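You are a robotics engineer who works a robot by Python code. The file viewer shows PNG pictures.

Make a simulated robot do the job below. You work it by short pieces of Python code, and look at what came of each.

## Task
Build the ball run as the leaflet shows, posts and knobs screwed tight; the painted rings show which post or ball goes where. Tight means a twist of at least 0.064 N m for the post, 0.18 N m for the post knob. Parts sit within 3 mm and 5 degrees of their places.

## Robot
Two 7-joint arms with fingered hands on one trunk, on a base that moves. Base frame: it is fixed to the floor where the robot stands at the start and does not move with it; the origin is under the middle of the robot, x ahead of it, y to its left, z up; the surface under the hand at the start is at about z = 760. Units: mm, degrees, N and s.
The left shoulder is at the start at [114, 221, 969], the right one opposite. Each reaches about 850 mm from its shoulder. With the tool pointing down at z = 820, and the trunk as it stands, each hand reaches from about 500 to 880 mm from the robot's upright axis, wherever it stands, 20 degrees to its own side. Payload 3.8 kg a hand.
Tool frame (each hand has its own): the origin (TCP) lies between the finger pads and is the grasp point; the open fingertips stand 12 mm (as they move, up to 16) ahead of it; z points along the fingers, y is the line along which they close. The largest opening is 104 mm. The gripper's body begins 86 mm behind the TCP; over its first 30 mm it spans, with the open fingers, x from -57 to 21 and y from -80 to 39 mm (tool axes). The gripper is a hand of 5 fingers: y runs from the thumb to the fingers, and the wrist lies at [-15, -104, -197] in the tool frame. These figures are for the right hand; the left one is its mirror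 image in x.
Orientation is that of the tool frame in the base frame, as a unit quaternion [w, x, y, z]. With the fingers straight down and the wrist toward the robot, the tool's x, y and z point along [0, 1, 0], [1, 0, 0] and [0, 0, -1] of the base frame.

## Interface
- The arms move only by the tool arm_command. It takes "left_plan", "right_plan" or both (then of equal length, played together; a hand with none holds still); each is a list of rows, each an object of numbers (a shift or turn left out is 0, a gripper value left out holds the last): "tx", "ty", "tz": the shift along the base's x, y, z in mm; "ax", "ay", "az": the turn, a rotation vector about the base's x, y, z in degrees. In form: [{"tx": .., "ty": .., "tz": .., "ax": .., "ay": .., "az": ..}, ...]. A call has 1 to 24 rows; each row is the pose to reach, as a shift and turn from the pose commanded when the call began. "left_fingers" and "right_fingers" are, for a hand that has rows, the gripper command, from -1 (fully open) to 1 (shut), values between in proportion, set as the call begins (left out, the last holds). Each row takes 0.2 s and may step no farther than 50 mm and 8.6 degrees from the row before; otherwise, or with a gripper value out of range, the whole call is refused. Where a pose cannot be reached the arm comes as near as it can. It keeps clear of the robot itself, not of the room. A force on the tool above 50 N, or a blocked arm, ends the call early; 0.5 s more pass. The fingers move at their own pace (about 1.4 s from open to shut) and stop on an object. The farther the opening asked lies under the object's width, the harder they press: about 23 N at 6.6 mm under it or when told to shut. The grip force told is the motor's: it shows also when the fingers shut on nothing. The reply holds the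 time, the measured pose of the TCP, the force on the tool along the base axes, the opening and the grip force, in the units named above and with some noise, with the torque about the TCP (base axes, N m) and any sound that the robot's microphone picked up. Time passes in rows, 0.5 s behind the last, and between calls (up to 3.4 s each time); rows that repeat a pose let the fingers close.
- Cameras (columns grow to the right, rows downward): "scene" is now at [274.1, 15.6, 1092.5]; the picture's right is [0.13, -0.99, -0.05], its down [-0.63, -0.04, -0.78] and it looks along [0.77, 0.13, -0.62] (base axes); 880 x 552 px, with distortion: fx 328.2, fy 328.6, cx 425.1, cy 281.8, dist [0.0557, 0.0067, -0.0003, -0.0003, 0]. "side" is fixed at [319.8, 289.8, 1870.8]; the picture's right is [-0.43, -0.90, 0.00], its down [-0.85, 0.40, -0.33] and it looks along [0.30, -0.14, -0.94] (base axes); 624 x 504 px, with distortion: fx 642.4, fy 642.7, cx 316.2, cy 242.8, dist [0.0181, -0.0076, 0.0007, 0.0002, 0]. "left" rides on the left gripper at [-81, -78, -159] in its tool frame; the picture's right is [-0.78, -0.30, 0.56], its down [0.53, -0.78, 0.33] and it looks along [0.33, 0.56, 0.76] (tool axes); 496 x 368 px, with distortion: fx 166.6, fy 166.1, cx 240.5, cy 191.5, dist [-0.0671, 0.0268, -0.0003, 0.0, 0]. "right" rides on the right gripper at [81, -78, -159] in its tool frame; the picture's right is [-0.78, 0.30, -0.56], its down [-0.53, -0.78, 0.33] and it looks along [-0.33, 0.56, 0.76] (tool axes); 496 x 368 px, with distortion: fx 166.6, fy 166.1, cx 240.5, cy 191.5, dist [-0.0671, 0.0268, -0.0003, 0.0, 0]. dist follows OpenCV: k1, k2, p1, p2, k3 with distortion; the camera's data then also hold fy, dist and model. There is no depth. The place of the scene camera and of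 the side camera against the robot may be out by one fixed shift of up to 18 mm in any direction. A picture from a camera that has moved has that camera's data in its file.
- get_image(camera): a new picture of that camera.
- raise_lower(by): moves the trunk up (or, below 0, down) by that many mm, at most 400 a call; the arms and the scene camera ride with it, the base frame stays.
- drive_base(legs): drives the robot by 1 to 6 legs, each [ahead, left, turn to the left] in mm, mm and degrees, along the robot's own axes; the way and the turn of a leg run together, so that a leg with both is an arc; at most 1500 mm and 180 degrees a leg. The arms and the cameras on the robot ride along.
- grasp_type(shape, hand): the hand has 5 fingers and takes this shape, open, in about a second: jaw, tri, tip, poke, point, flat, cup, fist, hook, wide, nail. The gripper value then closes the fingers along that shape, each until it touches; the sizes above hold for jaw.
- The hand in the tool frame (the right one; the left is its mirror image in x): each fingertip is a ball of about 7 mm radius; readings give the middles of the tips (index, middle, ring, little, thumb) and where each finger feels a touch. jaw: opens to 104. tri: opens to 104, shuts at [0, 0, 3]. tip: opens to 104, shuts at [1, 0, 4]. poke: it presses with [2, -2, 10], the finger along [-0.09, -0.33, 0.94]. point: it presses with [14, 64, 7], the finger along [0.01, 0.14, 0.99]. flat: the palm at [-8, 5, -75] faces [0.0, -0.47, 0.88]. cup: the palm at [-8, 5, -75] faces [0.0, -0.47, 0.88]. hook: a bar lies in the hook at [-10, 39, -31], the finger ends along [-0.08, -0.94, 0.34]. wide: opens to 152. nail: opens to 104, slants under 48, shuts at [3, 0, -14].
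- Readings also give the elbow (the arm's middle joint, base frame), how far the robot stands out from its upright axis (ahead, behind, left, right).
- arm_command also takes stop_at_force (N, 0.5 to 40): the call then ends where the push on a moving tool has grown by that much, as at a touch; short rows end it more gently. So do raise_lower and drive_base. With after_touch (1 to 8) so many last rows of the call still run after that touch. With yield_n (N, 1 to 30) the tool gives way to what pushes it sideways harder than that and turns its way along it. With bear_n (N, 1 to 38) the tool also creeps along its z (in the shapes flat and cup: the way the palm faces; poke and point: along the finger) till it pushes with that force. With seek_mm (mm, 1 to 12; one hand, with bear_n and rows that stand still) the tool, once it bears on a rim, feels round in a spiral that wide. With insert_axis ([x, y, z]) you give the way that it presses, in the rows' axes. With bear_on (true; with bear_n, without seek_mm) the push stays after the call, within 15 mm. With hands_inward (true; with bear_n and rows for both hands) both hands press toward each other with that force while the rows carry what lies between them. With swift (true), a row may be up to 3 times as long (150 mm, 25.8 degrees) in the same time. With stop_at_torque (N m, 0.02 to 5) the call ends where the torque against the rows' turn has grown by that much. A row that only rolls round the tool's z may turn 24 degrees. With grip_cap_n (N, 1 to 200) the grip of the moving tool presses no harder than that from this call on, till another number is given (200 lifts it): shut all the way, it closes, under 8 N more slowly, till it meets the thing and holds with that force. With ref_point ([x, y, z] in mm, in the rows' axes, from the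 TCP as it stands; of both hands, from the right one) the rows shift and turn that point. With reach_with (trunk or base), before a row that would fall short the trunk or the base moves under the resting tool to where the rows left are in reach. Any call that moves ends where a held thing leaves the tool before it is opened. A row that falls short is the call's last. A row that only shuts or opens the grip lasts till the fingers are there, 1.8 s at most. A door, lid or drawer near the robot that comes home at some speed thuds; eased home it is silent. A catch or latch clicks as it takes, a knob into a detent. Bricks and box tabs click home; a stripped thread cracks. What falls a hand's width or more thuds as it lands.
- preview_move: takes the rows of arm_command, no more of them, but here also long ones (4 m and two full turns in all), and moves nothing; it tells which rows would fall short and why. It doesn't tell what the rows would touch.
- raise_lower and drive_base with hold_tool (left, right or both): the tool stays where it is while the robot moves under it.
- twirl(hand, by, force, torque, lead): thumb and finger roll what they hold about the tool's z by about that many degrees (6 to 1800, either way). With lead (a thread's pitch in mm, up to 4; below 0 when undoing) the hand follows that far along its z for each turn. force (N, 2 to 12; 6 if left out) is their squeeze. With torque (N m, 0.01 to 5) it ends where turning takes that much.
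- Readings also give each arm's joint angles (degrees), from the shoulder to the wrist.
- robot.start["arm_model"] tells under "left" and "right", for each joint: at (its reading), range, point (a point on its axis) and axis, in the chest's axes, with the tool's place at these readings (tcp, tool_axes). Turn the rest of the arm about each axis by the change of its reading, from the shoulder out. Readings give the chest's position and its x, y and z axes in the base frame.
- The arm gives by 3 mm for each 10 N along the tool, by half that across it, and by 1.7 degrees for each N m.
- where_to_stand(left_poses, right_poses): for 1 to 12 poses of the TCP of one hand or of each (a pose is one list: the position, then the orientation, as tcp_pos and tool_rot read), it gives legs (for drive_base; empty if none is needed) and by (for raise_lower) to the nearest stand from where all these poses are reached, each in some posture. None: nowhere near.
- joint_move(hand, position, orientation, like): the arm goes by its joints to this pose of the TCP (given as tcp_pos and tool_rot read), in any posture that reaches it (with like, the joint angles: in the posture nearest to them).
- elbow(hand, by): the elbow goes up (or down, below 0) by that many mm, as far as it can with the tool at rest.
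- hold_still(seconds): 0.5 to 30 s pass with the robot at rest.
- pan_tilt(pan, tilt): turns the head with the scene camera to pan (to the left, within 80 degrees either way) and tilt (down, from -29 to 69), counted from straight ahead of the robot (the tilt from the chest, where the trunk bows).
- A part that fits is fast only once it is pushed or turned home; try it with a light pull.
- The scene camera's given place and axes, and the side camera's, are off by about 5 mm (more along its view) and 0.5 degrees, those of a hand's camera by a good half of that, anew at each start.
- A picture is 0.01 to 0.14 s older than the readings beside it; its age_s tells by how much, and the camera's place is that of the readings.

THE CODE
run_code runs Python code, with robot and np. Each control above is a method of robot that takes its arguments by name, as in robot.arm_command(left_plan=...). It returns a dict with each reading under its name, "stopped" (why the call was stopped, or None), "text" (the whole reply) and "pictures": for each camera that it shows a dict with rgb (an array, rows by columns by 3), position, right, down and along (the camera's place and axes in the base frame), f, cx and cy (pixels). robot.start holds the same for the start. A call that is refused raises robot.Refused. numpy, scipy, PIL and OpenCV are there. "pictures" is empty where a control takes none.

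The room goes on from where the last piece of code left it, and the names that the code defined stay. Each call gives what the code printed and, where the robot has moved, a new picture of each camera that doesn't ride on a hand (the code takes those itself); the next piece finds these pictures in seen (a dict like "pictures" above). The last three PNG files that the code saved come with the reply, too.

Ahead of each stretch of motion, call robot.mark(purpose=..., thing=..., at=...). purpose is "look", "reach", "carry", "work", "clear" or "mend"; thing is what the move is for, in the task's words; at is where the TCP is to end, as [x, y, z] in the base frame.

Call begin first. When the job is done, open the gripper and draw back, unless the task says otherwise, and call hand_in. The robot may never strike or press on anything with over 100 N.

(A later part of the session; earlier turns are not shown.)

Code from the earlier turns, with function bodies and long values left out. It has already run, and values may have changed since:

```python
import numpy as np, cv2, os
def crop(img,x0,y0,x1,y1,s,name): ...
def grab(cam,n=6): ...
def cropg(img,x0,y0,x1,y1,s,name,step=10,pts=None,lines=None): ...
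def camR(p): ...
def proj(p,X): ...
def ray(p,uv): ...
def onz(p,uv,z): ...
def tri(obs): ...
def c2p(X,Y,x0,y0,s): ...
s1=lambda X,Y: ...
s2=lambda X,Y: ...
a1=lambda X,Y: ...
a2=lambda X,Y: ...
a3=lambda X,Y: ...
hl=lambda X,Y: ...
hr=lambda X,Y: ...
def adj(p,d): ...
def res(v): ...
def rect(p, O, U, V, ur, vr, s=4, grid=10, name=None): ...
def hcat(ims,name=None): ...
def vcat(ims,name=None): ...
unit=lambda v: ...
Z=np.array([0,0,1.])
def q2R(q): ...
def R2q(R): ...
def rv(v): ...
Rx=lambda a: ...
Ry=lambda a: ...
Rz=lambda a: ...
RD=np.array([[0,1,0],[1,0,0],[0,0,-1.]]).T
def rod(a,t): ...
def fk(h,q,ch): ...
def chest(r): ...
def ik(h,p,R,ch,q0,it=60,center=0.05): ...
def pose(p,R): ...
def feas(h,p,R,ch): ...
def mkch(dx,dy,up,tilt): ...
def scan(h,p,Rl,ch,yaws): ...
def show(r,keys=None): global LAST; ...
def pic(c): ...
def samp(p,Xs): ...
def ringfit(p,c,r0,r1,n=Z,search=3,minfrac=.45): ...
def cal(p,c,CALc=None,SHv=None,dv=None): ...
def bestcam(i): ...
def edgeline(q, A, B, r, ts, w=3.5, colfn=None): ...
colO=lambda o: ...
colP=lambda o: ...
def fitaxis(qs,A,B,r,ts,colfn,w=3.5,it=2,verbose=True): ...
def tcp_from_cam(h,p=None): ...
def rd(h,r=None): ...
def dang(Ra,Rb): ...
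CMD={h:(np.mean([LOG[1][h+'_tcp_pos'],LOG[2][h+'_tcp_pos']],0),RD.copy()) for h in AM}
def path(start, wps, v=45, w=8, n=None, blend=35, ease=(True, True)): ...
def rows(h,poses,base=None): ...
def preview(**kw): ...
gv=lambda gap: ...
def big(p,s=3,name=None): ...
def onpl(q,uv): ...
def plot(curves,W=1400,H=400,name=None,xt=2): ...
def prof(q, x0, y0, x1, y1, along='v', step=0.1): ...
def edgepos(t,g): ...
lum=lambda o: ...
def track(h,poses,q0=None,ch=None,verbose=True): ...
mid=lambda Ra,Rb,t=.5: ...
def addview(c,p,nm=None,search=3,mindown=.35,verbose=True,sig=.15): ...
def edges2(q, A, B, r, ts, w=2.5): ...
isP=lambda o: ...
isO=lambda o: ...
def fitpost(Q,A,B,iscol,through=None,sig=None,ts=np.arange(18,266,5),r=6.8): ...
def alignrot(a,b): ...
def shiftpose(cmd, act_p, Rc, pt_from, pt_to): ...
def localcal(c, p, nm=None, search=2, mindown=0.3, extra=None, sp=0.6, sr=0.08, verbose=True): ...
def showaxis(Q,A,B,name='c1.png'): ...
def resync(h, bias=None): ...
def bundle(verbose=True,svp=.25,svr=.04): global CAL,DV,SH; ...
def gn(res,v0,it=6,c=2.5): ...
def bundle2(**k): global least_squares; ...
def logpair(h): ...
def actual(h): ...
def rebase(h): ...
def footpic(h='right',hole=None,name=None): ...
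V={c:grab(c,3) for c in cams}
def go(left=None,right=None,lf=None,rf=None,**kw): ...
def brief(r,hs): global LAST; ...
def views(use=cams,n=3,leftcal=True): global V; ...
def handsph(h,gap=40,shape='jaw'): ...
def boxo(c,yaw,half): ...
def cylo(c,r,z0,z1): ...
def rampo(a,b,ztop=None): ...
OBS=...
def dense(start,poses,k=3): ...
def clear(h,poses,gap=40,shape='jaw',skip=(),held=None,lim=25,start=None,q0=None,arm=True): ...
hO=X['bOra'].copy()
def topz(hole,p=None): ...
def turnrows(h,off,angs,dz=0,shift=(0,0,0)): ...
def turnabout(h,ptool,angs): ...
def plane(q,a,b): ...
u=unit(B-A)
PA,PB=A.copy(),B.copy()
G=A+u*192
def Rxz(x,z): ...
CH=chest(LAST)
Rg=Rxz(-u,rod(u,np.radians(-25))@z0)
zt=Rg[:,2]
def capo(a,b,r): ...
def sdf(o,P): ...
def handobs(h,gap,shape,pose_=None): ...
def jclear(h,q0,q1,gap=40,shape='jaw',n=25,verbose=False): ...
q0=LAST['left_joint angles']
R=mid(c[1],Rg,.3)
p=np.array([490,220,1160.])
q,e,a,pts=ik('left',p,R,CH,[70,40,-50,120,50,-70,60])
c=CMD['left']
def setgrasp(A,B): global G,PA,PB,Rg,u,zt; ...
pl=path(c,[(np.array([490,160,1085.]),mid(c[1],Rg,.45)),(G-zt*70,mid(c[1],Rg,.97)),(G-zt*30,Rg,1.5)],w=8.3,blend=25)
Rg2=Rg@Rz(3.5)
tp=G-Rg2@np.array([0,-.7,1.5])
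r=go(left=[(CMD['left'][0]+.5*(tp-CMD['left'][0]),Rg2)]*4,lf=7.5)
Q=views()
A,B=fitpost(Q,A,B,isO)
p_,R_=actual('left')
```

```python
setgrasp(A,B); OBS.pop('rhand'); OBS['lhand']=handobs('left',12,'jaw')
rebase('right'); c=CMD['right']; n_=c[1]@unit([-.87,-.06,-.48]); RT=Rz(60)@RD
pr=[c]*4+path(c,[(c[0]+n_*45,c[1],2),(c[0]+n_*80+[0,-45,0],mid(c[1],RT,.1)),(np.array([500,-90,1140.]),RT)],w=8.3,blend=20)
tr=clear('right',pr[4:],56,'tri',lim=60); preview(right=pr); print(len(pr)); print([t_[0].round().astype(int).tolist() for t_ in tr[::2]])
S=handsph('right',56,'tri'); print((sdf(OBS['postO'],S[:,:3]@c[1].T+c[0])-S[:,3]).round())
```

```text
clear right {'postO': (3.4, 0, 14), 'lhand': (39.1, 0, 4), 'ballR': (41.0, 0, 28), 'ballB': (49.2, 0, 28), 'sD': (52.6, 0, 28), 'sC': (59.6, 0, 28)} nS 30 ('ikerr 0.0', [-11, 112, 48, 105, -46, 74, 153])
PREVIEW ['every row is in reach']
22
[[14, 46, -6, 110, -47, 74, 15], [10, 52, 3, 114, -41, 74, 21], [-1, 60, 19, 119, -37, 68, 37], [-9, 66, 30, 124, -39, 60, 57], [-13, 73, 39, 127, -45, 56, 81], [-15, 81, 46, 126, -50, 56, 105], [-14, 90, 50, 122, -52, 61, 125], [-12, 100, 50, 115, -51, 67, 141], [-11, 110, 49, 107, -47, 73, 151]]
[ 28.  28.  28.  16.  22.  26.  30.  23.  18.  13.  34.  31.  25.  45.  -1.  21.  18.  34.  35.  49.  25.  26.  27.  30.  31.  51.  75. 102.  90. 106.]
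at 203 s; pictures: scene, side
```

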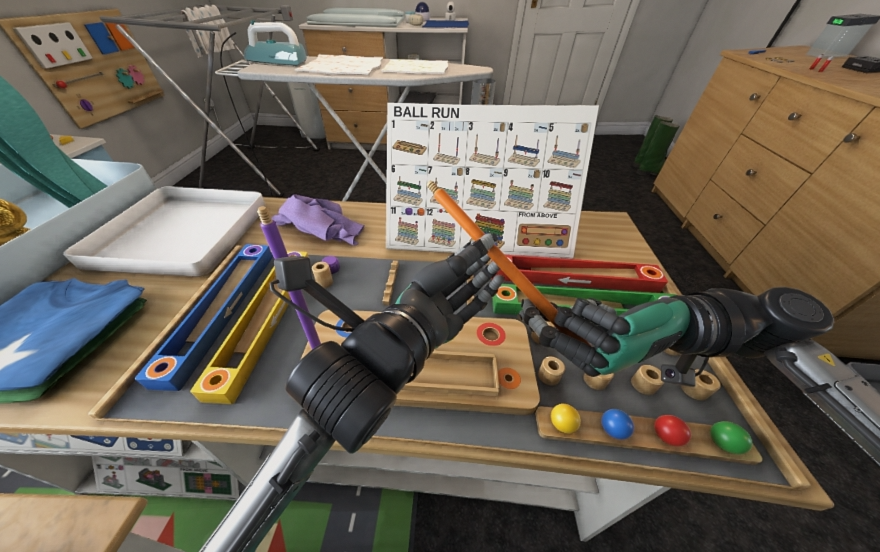

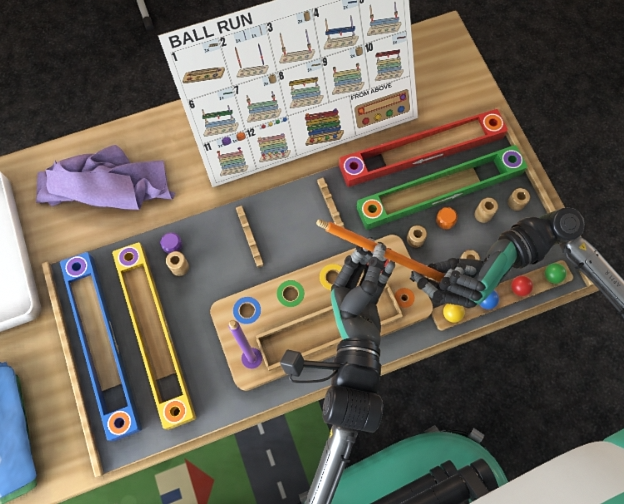

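```python
robot.mark(purpose='mend',thing='orange post',at=[490,-80,1040])
pr=[c]*3+path(c,[(c[0]+n_*40,c[1],2.5),(np.array([492,-80,1040.]),c[1])],blend=20)
clear('right',pr[3:],56,'tri',lim=40)
r=go(right=pr,rf=56); brief(r,['left'])
Q=views(); A,B=fitpost(Q,PA,PB,isO); A,B=fitpost(Q,A,B,isO)
p_,R_=actual('left'); print(R_.T@(A+unit(B-A)*190-p_),R_.T@unit(B-A)); showaxis(Q,A,B)
```

```text
clear right {'postO': (2.1, 0, 14), 'lhand': (38.8, 0, 4)} nS 30 ('ikerr 0.0', [10, 57, 13, 107, -32, 85, 20])
t 206.3  
  right [ 490.5  -79.7 1039.2] err [-1.5  0.3 -0.8] [ 0.3  0.1 -0.1] F [0.8, 0.0, -0.6]  M [0.0, -0.01, 0.02] gap 54.9 grip 0.1 q [10, 56, 13, 107, -33, 85, 21] touch 
t 206.3  
  left [ 556.7   87.  1002.6] err [0.47 0.99 0.52] [ 0.  -0.  -0.1] F [1.1, 0.1, 0.3]  M [0.01, -0.03, 0.02] gap 10.2 grip 10.0 q [16, 11, -37, 130, -2, -47, 162] touch [[-5.7, 6.3, 3.5], [10.8, 5.0, 2.0], [27.0, 4.2, 0.7], None, [0.0, -8.1, 0.2]]
  scene 41 t 18.0 258.0 res [-0.17  0.06  0.18] r 6.96
  side 37 t 18.0 263.0 res [-0.07  0.09  0.24] r 7.13
  left 20 t 88.0 263.0 res [-0.65 -0.3  -0.14] r 6.51
  right 33 t 18.0 263.0 res [-0.45 -0.09  0.3 ] r 7.09
  sd [0.39 0.31 0.42 0.35] A [448.99 -41.18 911.9 ] B [ 612.45  150.97 1047.76] lean [32.69 38.42]
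  scene 41 t 18.0 258.0 res [-0.17  0.06  0.18] r 6.96
  side 37 t 18.0 263.0 res [-0.06  0.09  0.24] r 7.13
  left 20 t 88.0 263.0 res [-0.64 -0.28 -0.11] r 6.51
  right 32 t 18.0 263.0 res [-0.46 -0.09  0.29] r 7.09
  sd [0.39 0.31 0.43 0.35] A [448.98 -41.18 911.91] B [ 612.49  150.95 1047.73] lean [32.7  38.42]
[-0.93 -1.06  0.62] [-1.    0.07 -0.01]
at 206 s; pictures: scene, side, c1.png
```

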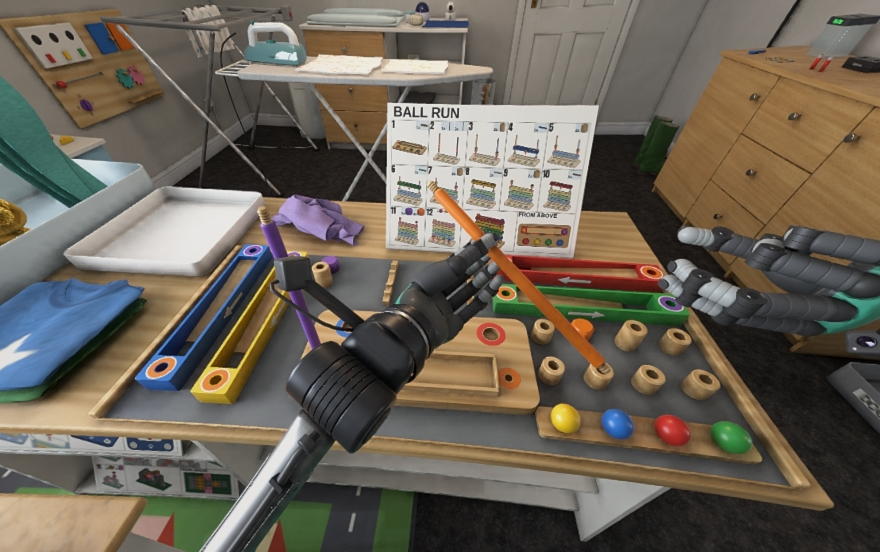

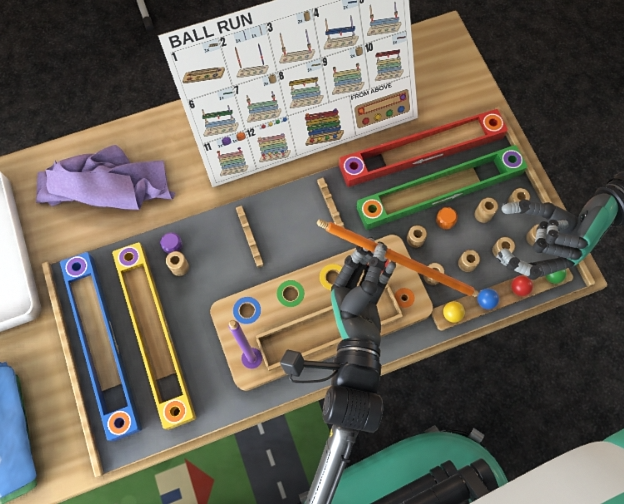

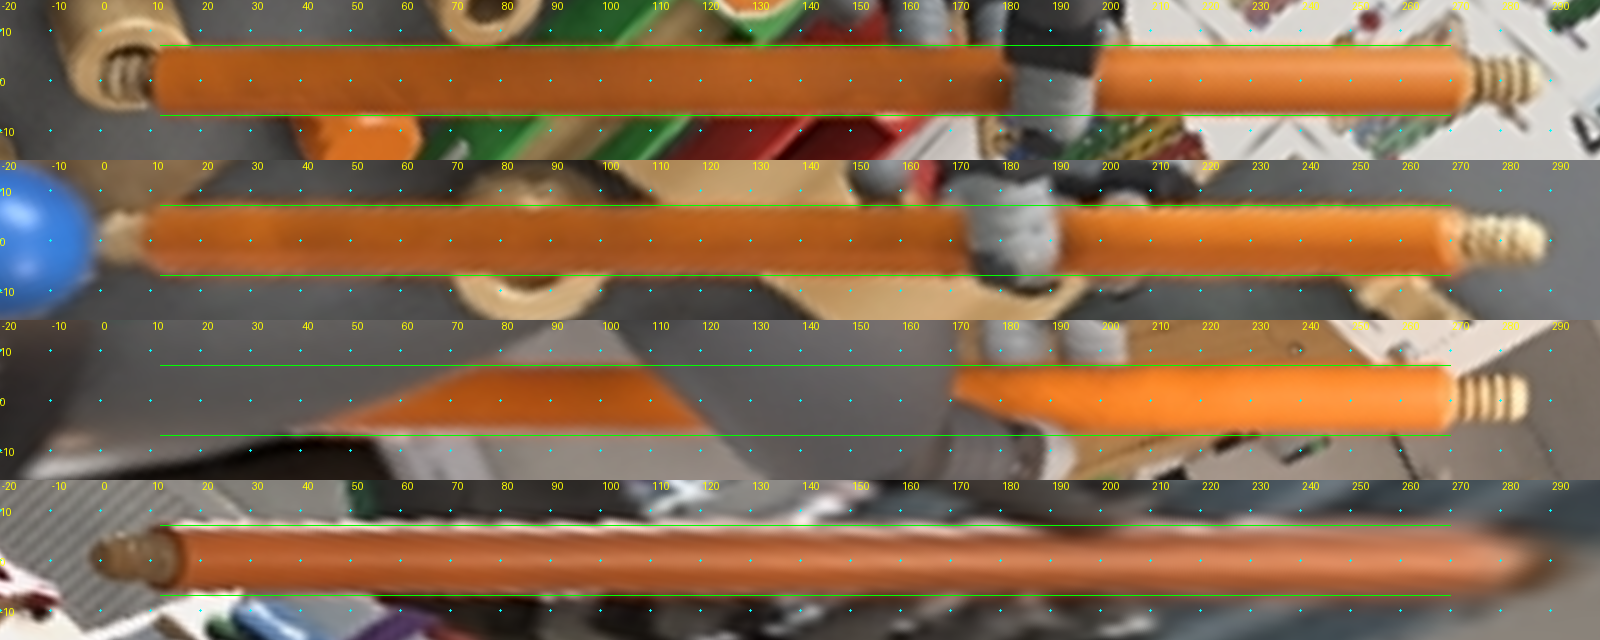

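```python
OBS.pop('postO'); OBS.pop('lhand'); OBS['rhand']=handobs('right',56,'tri')
rebase('left'); c=CMD['left']; uu=unit(B-A); foot=A-.5*uu
Rc=alignrot(uu,Z); Rf=Rc@c[1]; az=np.degrees(np.arctan2(Rf[1,2],Rf[0,2])); Rc=Rz(-88-az)@Rc; print(az)
tg=shiftpose(c,c[0],Rc,foot,hO+[0,0,8]); ft=c[1].T@(foot-c[0]); ut=c[1].T@uu
held=np.array([np.r_[ft+ut*t_,7] for t_ in np.arange(7,286,18)])
pl=path(c,[(tg[0]+[5,6,28],mid(c[1],tg[1],.9)),(tg[0],tg[1],2.5)],w=6,blend=15)
clear('left',pl,12,'jaw',held=held,lim=50); preview(left=pl); print(len(pl))
robot.mark(purpose='carry',thing='orange post',at=(tg[0]+[0,0,-12]).tolist())
r=go(left=pl)
Q=views(); Q['right']=localcal('right',V['right'],nm=['bRed','bYel','bOra','sA','sB','sC'],search=3,mindown=.25,sp=1.2,sr=.1)
A,B=fitpost(Q,hO+[0,0,8],hO+[0,0,294],isO); A,B=fitpost(Q,A,B,isO); print(A-hO); s_=showaxis(Q,A,B,None)
ims=[]
for c_ in ['scene','right']:
    w=unit(np.cross(Z,hO-Q[c_]['position'])); print(c_,w); ims.append(rect(Q[c_],hO,w,Z,(-22,22),(-22,30),10,2))
ims.append(rect(Q['side'],hO,[0,-1,0],[1,0,0],(-22,22),(-22,30),10,2))
vcat([s_,hcat(ims)],'c1.png')
```

```text
-65.61285703460064
clear left {'base': (8.0, 14, 32), 'tray': (9.7, 14, 32), 'table': (30.0, 14, 32), 'ballY': (35.3, 7, 32), 'sB': (47.0, 14, 32)} nS 48 ('ikerr 0.0', [31, 29, -50, 122, 7, -20, 115])
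PREVIEW ['every row is in reach']
15
t 209.8  
  left [515.3  34.3 988.7] err [0.95 1.3  3.17] [-0.1 -0.2 -0.1] F [0.2, -0.9, -0.6]  M [0.04, -0.01, 0.01] gap 7.2 grip 2.2 q [34, 31, -52, 122, 2, -20, 122] touch [[-5.8, 6.5, 2.3], [11.3, 4.6, 3.0], None, None, [0.3, -8.6, 1.6]]
 cal right ['bRed'] [ 0.45  0.09  0.53  0.02 -0.02 -0.01] 0.21
  scene 38 t 18.0 263.0 res [-0.23 -0.14  0.15] r 6.77
  side 17 t 98.0 243.0 res [-0.08  0.18  0.27] r 6.71
  left 14 t 68.0 248.0 res [0.06 0.48 0.89] r 6.65
  right 29 t 43.0 243.0 res [-0.31  0.22  0.31] r 6.9
  sd [0.42 0.41 0.47 0.49] A [522.64  34.43 795.92] B [ 511.51   31.55 1081.81] lean [-2.23 -0.58]
  scene 40 t 18.0 263.0 res [-0.28 -0.08  0.17] r 6.79
  side 17 t 123.0 248.0 res [-0.18  0.1   0.16] r 6.75
  left 13 t 73.0 253.0 res [0.11 0.51 0.75] r 6.8
  right 34 t 18.0 243.0 res [-0.31  0.1   0.42] r 6.84
  sd [0.34 0.39 0.49 0.51] A [522.85  34.27 795.92] B [ 511.26   31.71 1081.8 ] lean [-2.32 -0.51]
[9.54 1.94 8.09]
scene [ 0.42  0.91 -0.  ]
right [-0.98  0.17  0.  ]
at 210 s; pictures: scene, side, c1.png
```

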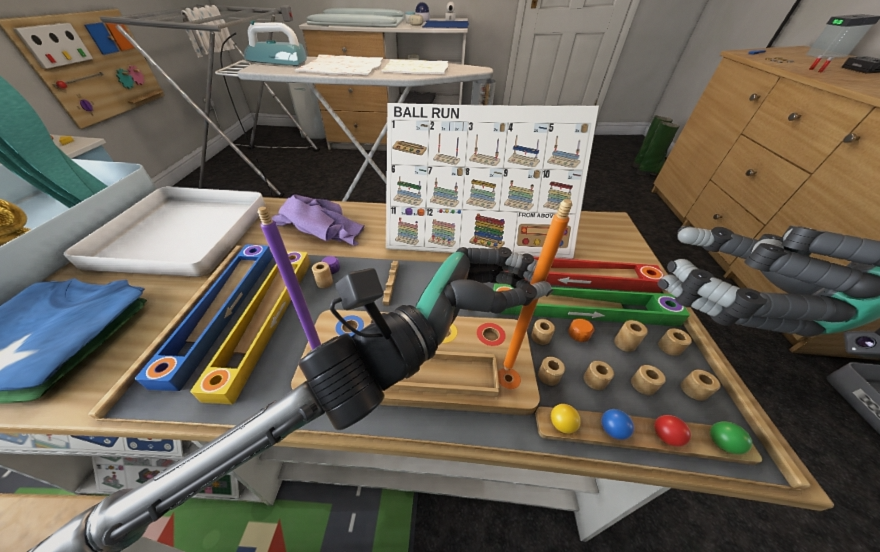

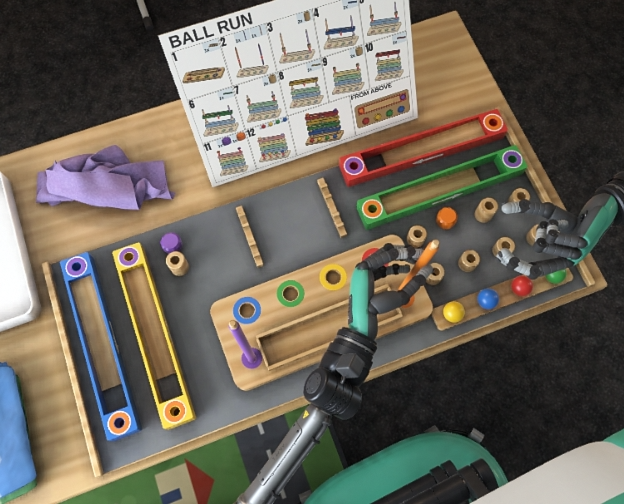

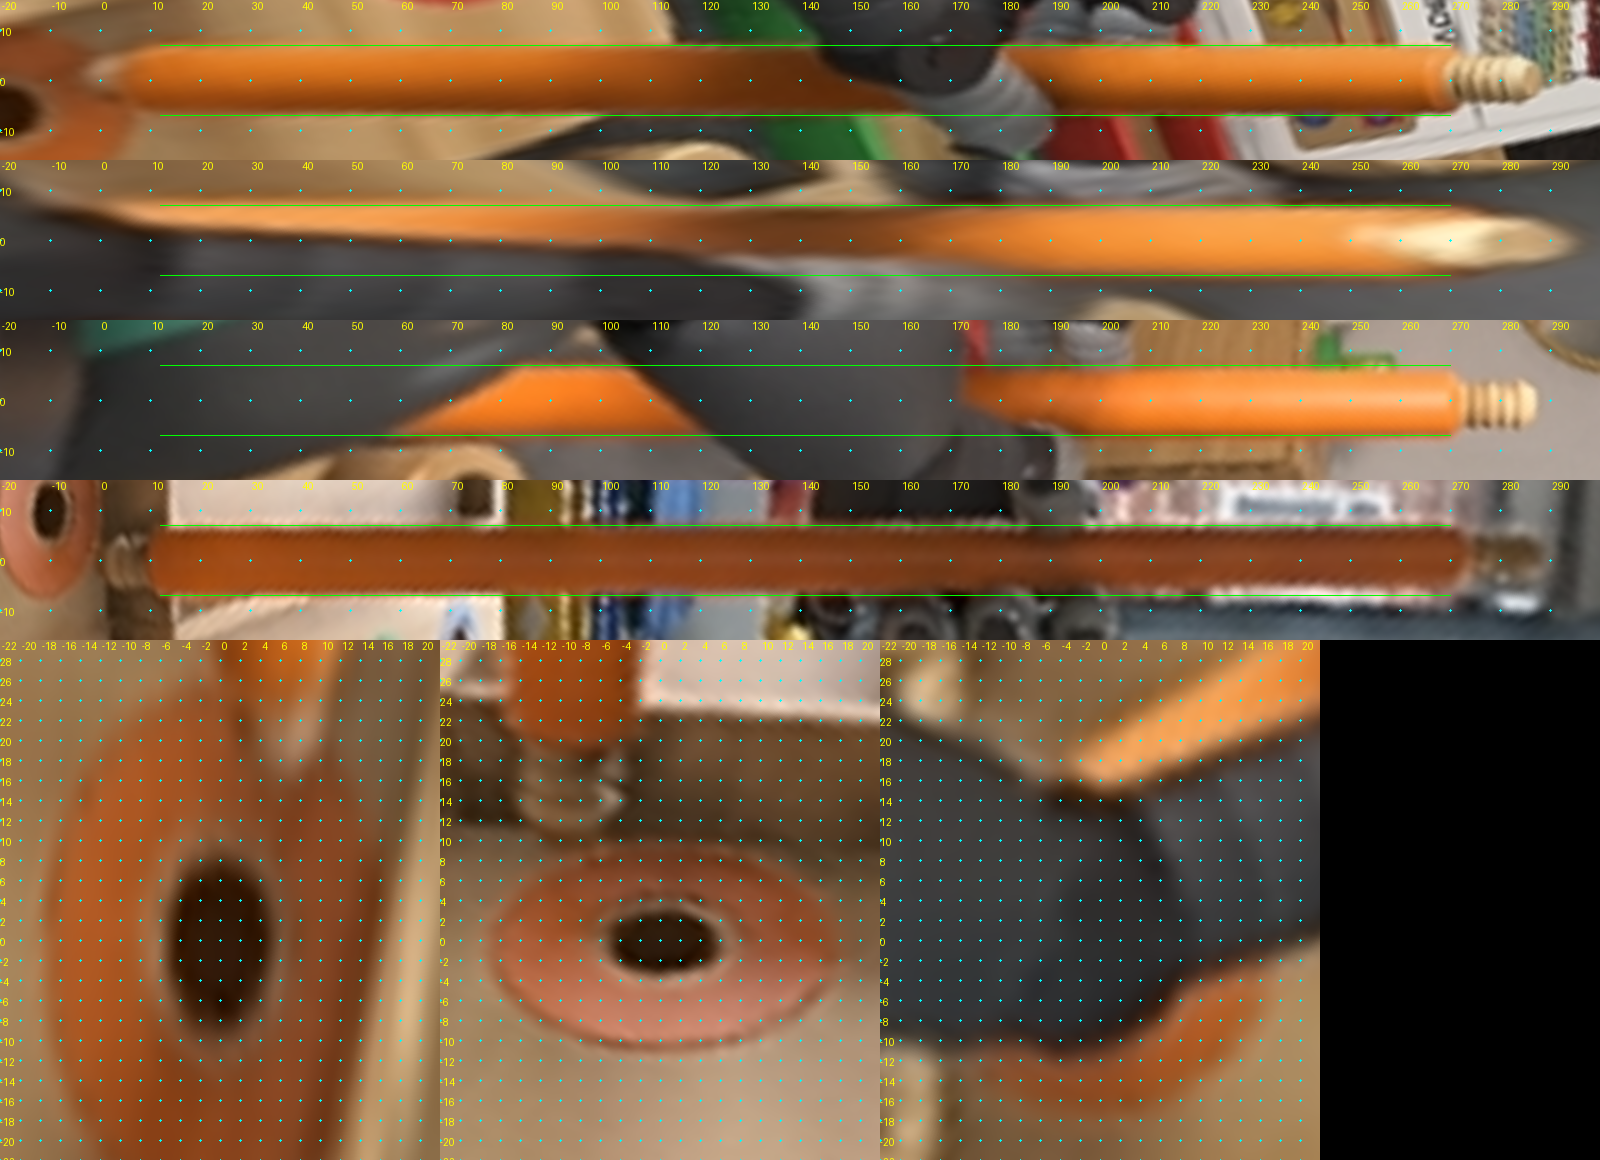

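```python
def footview(hole):
    ims=[]
    for c_ in ['scene','right']:
        w=unit(np.cross(Z,hole-Q[c_]['position'])); ims.append(rect(Q[c_],hole,w,Z,(-22,22),(-16,30),12,2))
    return hcat(ims,'c1.png')
def measO():
    global Q,A,B
    Q=views(); Q['right']=localcal('right',V['right'],nm=['bRed','bYel','bOra','sA','sB','sC'],search=3,mindown=.25,sp=1.2,sr=.1)
    Q.pop('left')
    for k in range(3): A,B=fitpost(Q,A,B,isO) if k==2 else _quiet(fitpost,Q,A,B,isO)
    print('foot',A-hO); footview(hO)
import io,contextlib
def _quiet(f,*a,**k):
    with contextlib.redirect_stdout(io.StringIO()): return f(*a,**k)
c=CMD['left']
r=go(left=[(c[0]+[-.5,-.7,-1],c[1]),(c[0]+[-1,-1.5,-3],c[1])],lf=4.3); print(r['left_fingertips'])
A=hO+[1,0,6]; B=hO+[0,0,292]; measO()
```

```text
t 210.6  
  left [514.1  32.5 983.5] err [0.75 1.   0.97] [-0.1 -0.1 -0.1] F [-0.3, 0.8, -1.2]  M [0.01, 0.03, -0.02] gap 7.2 grip 10.1 q [35, 31, -53, 122, 0, -20, 124] touch [[-6.1, 5.9, 3.1], [11.8, 4.9, 1.5], None, None, [0.0, -8.4, 2.1]]
[[-6.5, 10.4, 4.2], [10.6, 9.7, 3.8], [26.9, 11.5, 0.8], [43.5, 5.8, -11.8], [0.4, -12.9, 3.0]]
 cal right ['bRed'] [ 0.52  0.05  0.5   0.02 -0.02 -0.02] 0.22
  scene 35 t 18.0 263.0 res [-0.26 -0.01  0.2 ] r 6.83
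  side 16 t 133.0 248.0 res [-0.03  0.23  0.33] r 6.76
  right 35 t 18.0 253.0 res [-0.37  0.1   0.32] r 6.8
  sd [0.33 0.38 0.44 0.46] A [518.68  32.58 793.86] B [ 512.33   30.51 1079.83] lean [-1.27 -0.42]
foot [5.37 0.25 6.02]
at 211 s; pictures: scene, side, c1.png
```

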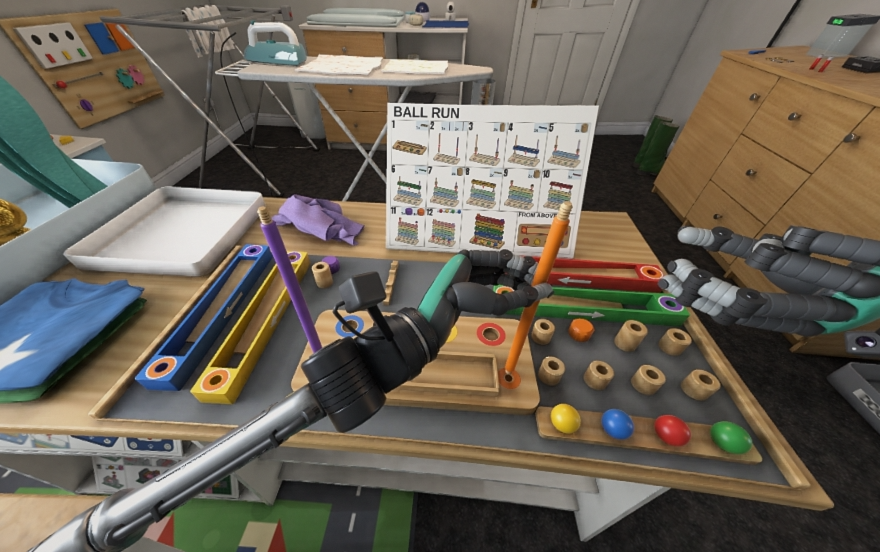

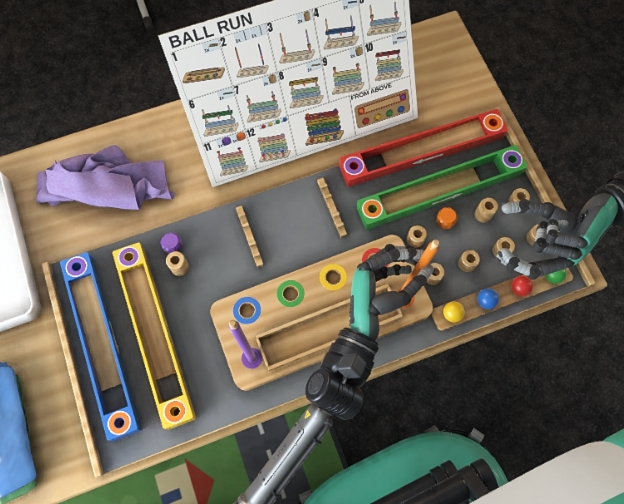

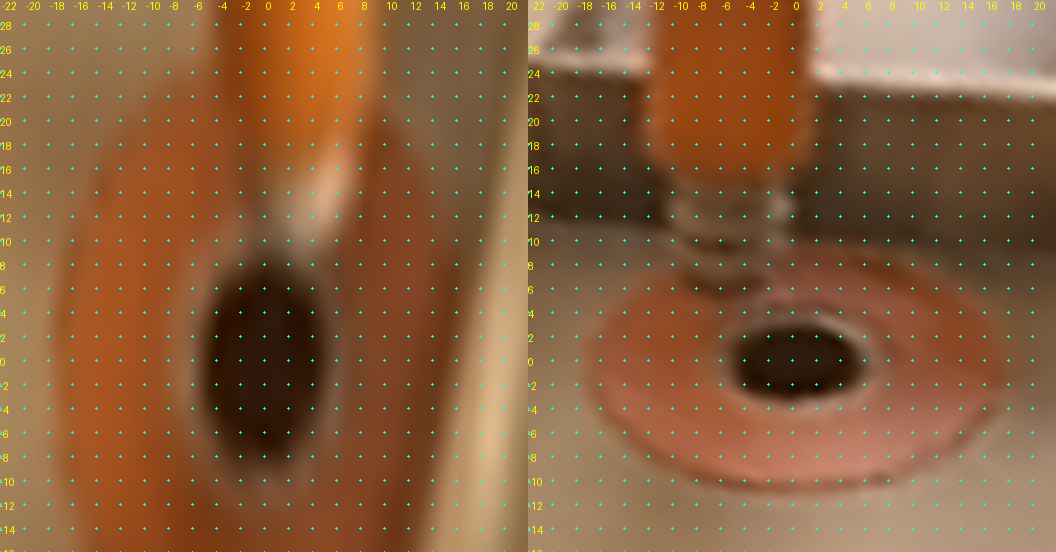

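```python
rebase('left'); c=CMD['left']; foot=hO+[5.8,0,6.5]; Rc=alignrot(unit(B-foot),Z)
tg=shiftpose(c,c[0],Rc,foot,hO+[0,0,3.5])
r=go(left=path(c,[tg],v=5,w=1))
A=hO+[0,0,3.5]; B=hO+[0,0,289]; measO()
```

```text
t 211.3  
  left [512.7  33.1 982.2] err [ 1.25 -0.23  1.89] [ 0.3 -0.2 -0.1] F [-0.3, -0.7, -0.2]  M [-0.02, 0.02, 0.0] gap 7.2 grip 10.5 q [35, 32, -53, 122, 1, -20, 125] touch [[-5.4, 6.1, 3.7], [10.7, 5.6, 1.4], [27.3, 5.2, 0.7], None, [0.2, -7.1, 1.9]]
 cal right ['bRed'] [ 0.49  0.09  0.55  0.02 -0.02 -0.02] 0.22
  scene 41 t 18.0 263.0 res [-0.23  0.01  0.19] r 6.79
  side 14 t 143.0 248.0 res [-0.19  0.13  0.26] r 6.75
  right 40 t 23.0 263.0 res [-0.38  0.1   0.31] r 7.19
  sd [0.37 0.41 0.37 0.4 ] A [514.41  33.5  791.34] B [ 513.87   32.06 1076.84] lean [-0.11 -0.29]
foot [1.1  1.17 3.5 ]
at 211 s; pictures: scene, side, c1.png
```

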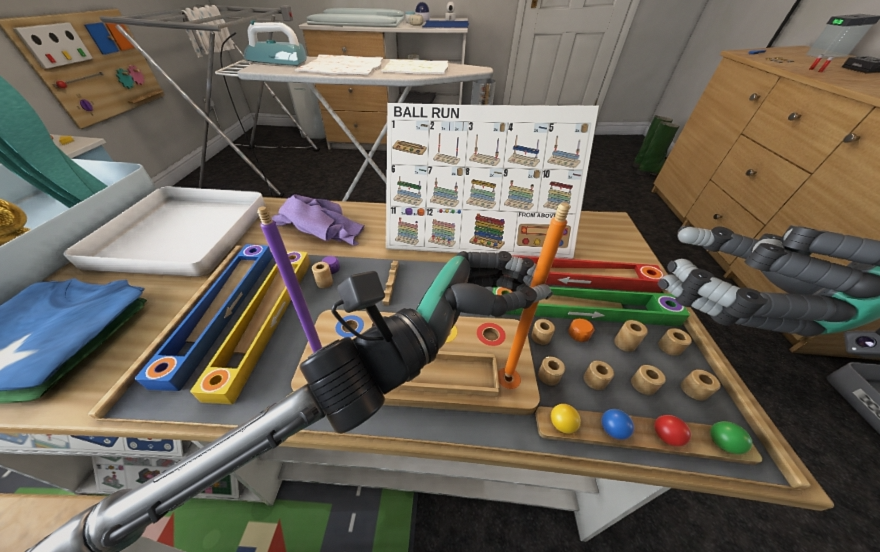

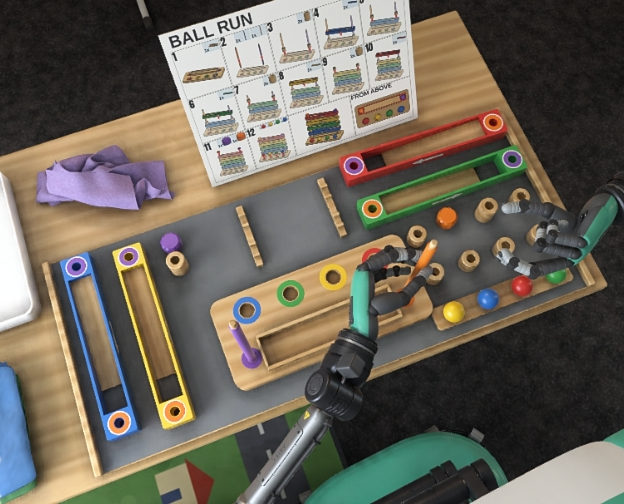

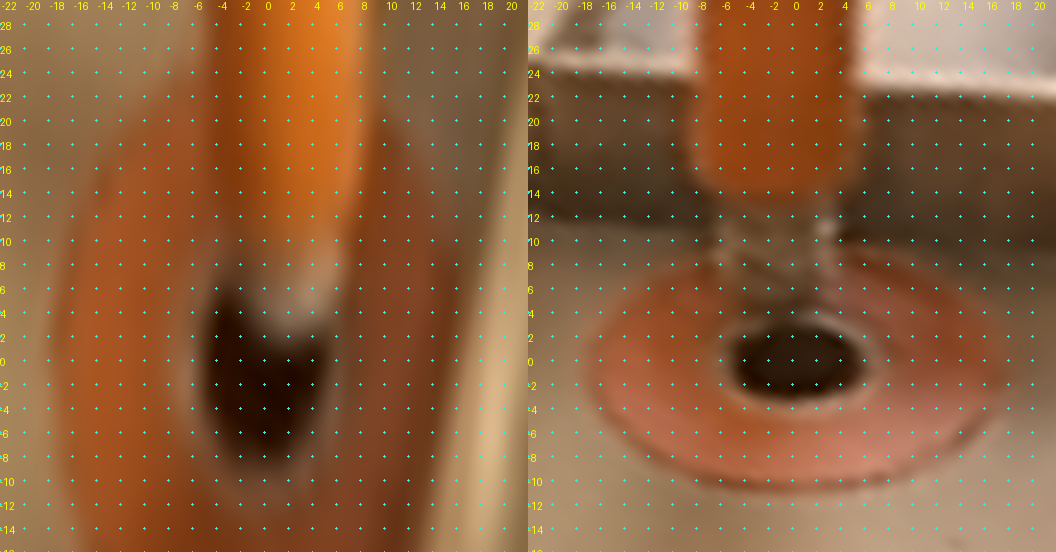

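```python
c0=CMD['left']; p0=c0[0]+[-1.7,-1.1,0]
ps=[(p0+[0,0,-.5],c0[1]),(p0+[0,0,-1.5],c0[1])]+[(p0+[0,0,-1.5-k*.9],c0[1]) for k in range(1,10)]
r=go(left=ps,stop_at_force=2.5)
A=hO+[0,0,-3.5]; B=hO+[0,0,282]; measO()
```

```text
t 213.3 STOP: stopped in row 7 (left hand): the force on the tool changed by as much as was asked; the commanded pose now lies on the row's line, as far along as the tool got 
  left [509.5  30.3 977.8] err [-0.25 -1.93  7.09] [ 0.3 -0.2 -0.1] F [-0.1, 0.4, 0.3]  M [-0.02, 0.03, -0.02] gap 6.3 grip 9.0 q [34, 31, -53, 122, 0, -20, 124] touch [[-7.7, 6.0, 2.7], [11.1, 5.2, 1.8], [27.6, 3.6, 1.6], None, [-0.1, -8.1, 1.7]]
 cal right ['bRed'] [ 0.45  0.08  0.51  0.02 -0.02 -0.01] 0.2
  scene 36 t 18.0 258.0 res [-0.22 -0.02  0.22] r 6.8
  side 9 t 203.0 253.0 res [-0.26 -0.11  0.36] r 6.59
  right 43 t 18.0 263.0 res [-0.26  0.06  0.18] r 6.8
  sd [0.31 0.38 0.33 0.39] A [509.46  34.37 784.16] B [ 510.93   29.33 1069.87] lean [ 0.3  -1.01]
foot [-3.85  2.04 -3.68]
at 213 s; pictures: scene, side, c1.png
```

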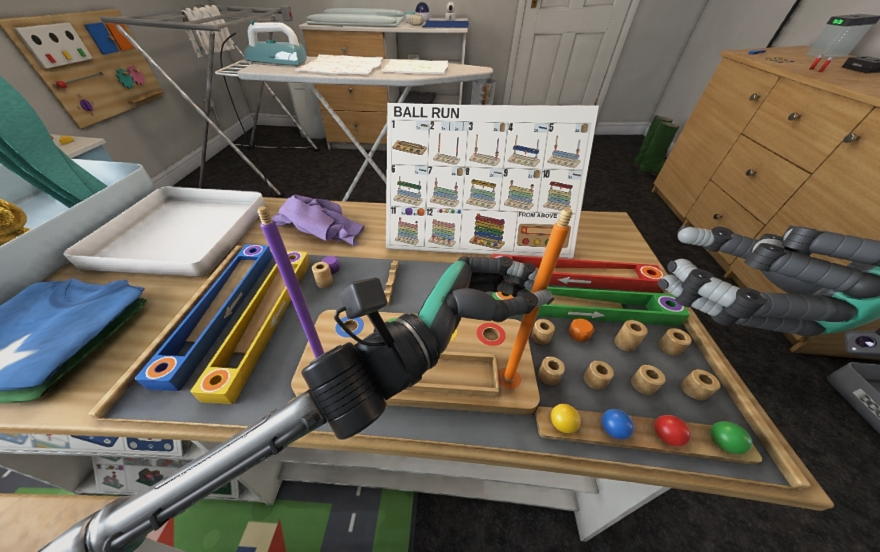

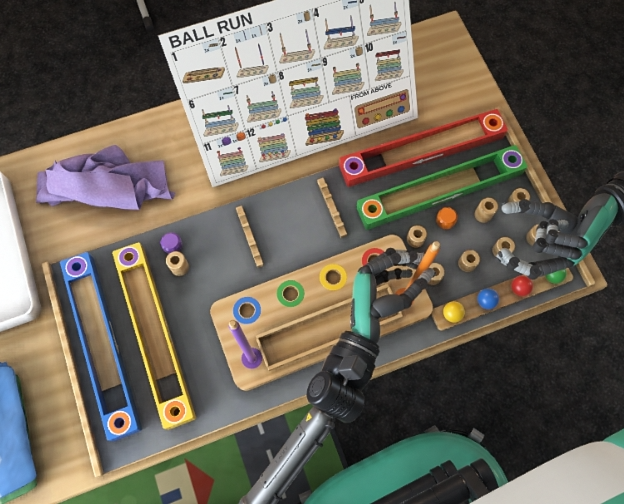

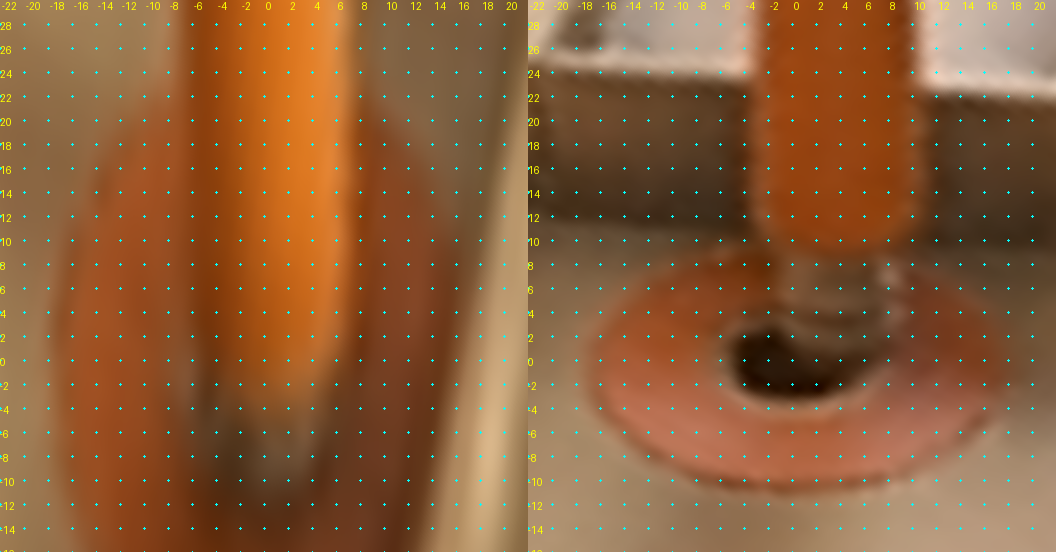

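```python
robot.mark(purpose='mend',thing='orange post',at=[513,32,974])
c=CMD['left']; foot=hO+[-3.2,1.5,0]; Rc=alignrot(unit(B-A),Z)
tg=shiftpose(c,c[0],Rc,foot,hO+[0,0,2.0])
r=go(left=[(c[0]+[0,0,2],c[1]),tg,tg])
A=hO+[0,0,2]; B=hO+[0,0,288]; measO()
```

```text
t 214.2  
  left [514.   32.6 980.5] err [ 1.4  -1.81  2.07] [0.2 0.  0. ] F [-0.6, -0.2, -1.0]  M [-0.02, 0.01, 0.02] gap 6.7 grip 8.5 q [33, 31, -52, 122, 0, -19, 125] touch [[-5.7, 4.8, 2.8], [9.8, 5.3, 2.8], [27.7, 5.1, 1.1], None, [0.2, -7.8, 1.9]]
 cal right ['bRed'] [ 0.44  0.08  0.5   0.02 -0.02 -0.01] 0.2
  scene 37 t 18.0 263.0 res [-0.26  0.09  0.29] r 6.8
  side 12 t 123.0 248.0 res [-0.85  0.03  0.19] r 6.71
  right 38 t 18.0 258.0 res [-0.24  0.04  0.22] r 6.75
  sd [0.32 0.41 0.41 0.42] A [518.91  29.54 789.85] B [ 509.61   35.35 1075.84] lean [-1.86  1.16]
foot [ 5.6  -2.79  2.02]
at 214 s; pictures: scene, side, c1.png
```

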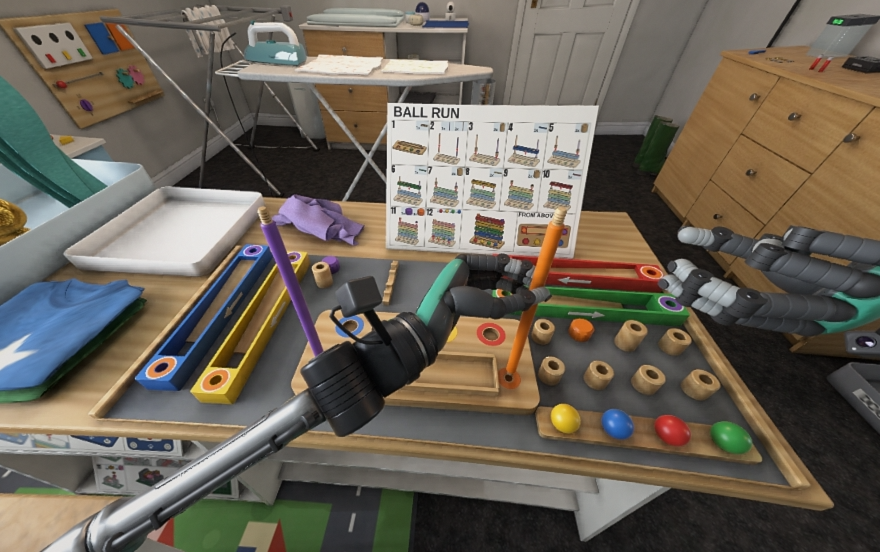

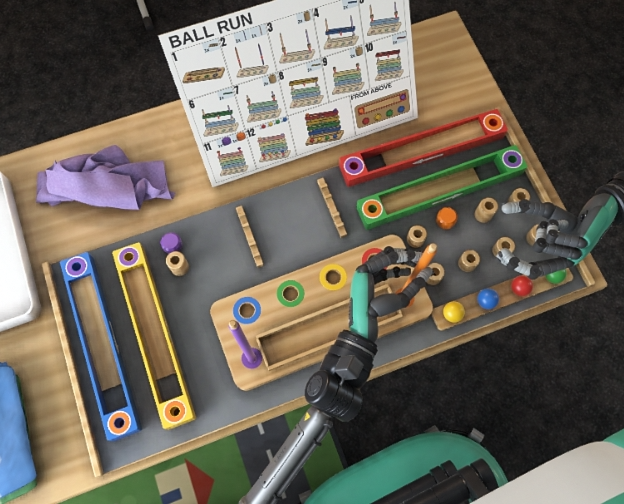

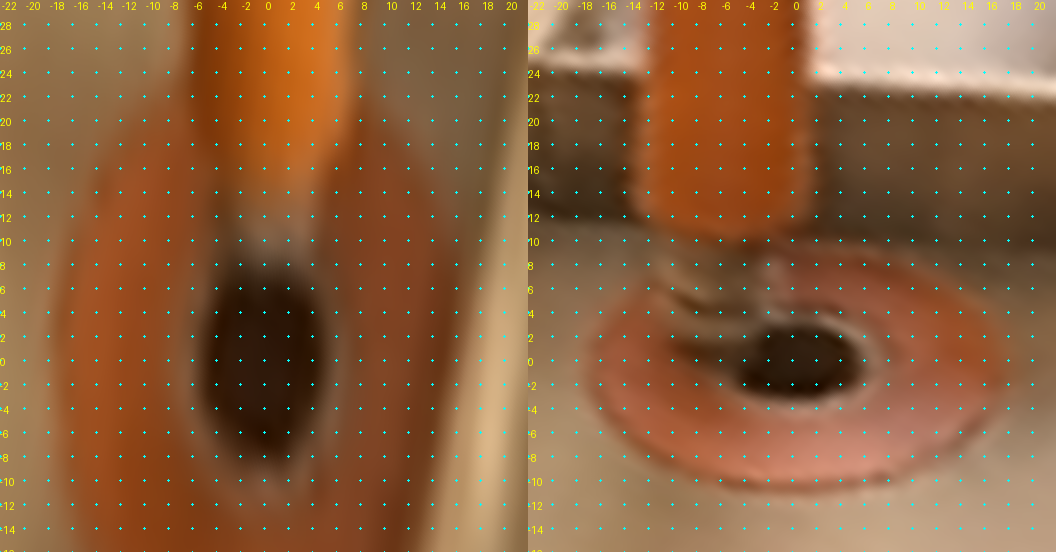

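```python
c=CMD['left']; foot=hO+[5.7,-2.7,1.5]; Rc=alignrot(unit(B-A),Z); Rc=mid(np.eye(3),Rc,.7)
tg=shiftpose(c,c[0],Rc,foot,hO+[0.3,0,2.5])
r=go(left=path(c,[tg],n=4)+[tg]*3)
A=hO+[0,0,2]; B=hO+[0,0,288]; measO(); print(A+unit(B-A)*190)
```

```text
t 215.7  
  left [512.6  34.3 980.2] err [ 1.1  -0.12  0.62] [-0.1 -0.   0. ] F [0.5, -0.1, 0.0] [0.45, -0.05, -0.11] M [0.0, 0.0, 0.01] gap 6.6 grip 10.8 q [34, 32, -53, 123, 2, -21, 125] touch [[-6.0, 6.1, 3.5], [10.1, 5.6, 1.4], [27.2, 5.6, 0.5], None, [-0.6, -6.9, 1.6]]
 cal right ['bRed'] [ 0.48  0.09  0.56  0.02 -0.02 -0.01] 0.22
  scene 38 t 18.0 263.0 res [-0.2   0.08  0.25] r 6.82
  side 8 t 218.0 253.0 res [-0.43 -0.24 -0.11] r 6.66
  right 34 t 18.0 253.0 res [-0.22  0.02  0.17] r 6.7
  sd [0.31 0.38 0.44 0.41] A [511.09  31.75 789.83] B [ 512.21   35.61 1075.84] lean [0.22 0.77]
foot [-2.22 -0.58  2.  ]
[511.83  34.31 979.82]
at 216 s; pictures: scene, side, c1.png
```

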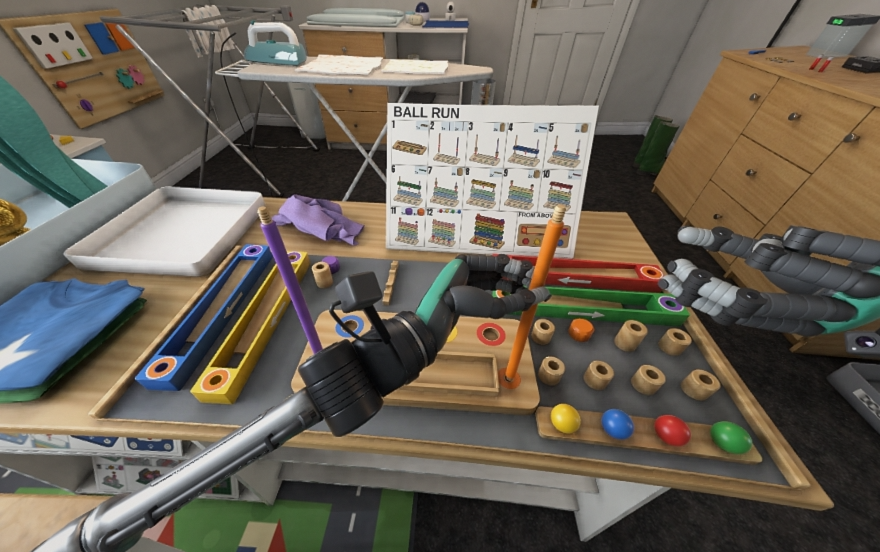

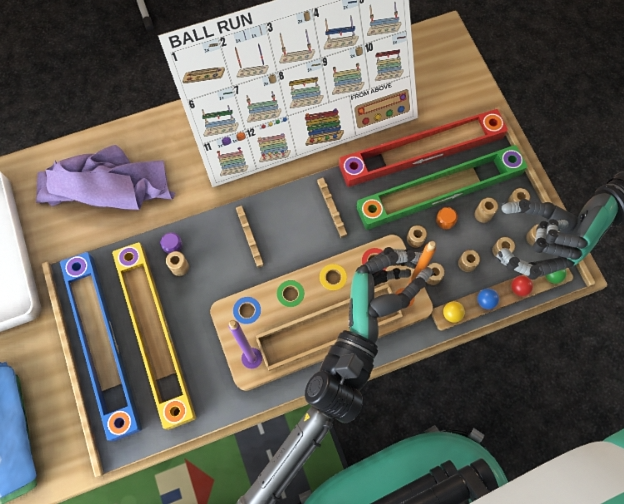

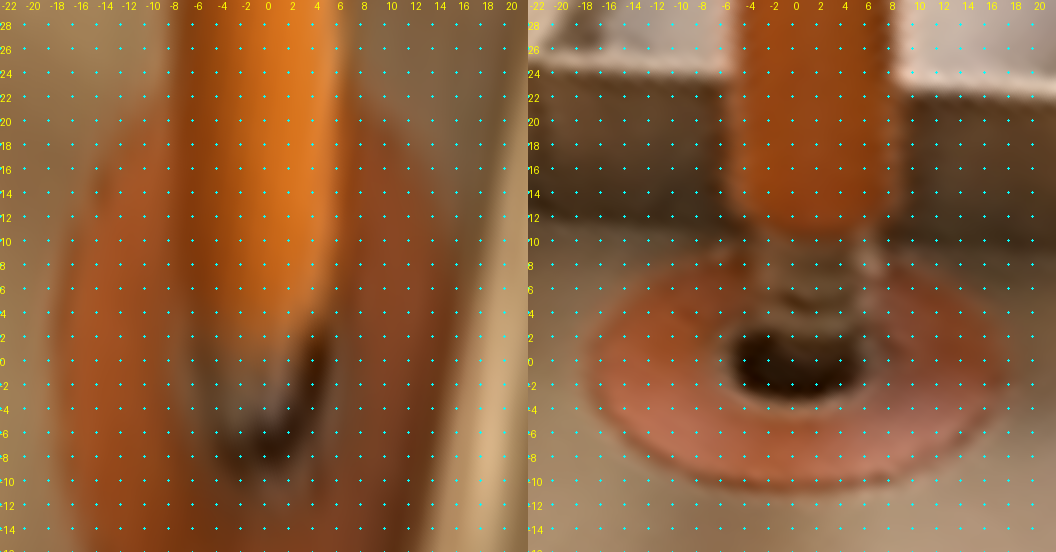

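```python
robot.mark(purpose='carry',thing='orange post',at=[513,34,973])
c0=CMD['left']; p0=c0[0]+[1.6,.2,0]
ps=[(c0[0]+[1.0,.1,0],c0[1]),(p0+[0,0,-.4],c0[1])]+[(p0+[0,0,-.4-k*.8],c0[1]) for k in range(1,10)]
r=go(left=ps,stop_at_force=3)
A=hO+[0,0,-3.5]; B=hO+[0,0,282]; measO(); print(A+unit(B-A)*190)
```

```text
t 218.2 STOP: stopped in row 10 (left hand): the force on the tool changed by as much as was asked; the commanded pose now lies on the row's line, as far along as the tool got 
  left [512.6  32.2 976.8] err [-0.5  -2.42  4.82] [ 0.   0.  -0.2] F [-0.4, -1.1, -1.4]  M [0.03, 0.01, 0.0] gap 5.5 grip 6.1 q [34, 31, -53, 122, 2, -20, 125] touch [[-6.5, 5.1, 3.8], [11.0, 4.9, 2.5], [26.5, 4.5, 1.4], None, [0.4, -8.0, 2.1]]
 cal right ['bRed'] [-0.35  0.16  0.02  0.    0.01  0.01] 0.13
  scene 35 t 18.0 263.0 res [-0.21  0.06  0.23] r 6.8
  side 11 t 138.0 253.0 res [-0.31 -0.07  0.07] r 6.77
  right 36 t 18.0 263.0 res [-0.12 -0.02  0.13] r 6.77
  sd [0.3  0.38 0.49 0.45] A [512.63  32.35 784.34] B [ 513.09   32.45 1069.84] lean [0.09 0.02]
foot [-0.69  0.02 -3.5 ]
[512.93  32.41 974.34]
at 218 s; pictures: scene, side, c1.png
```

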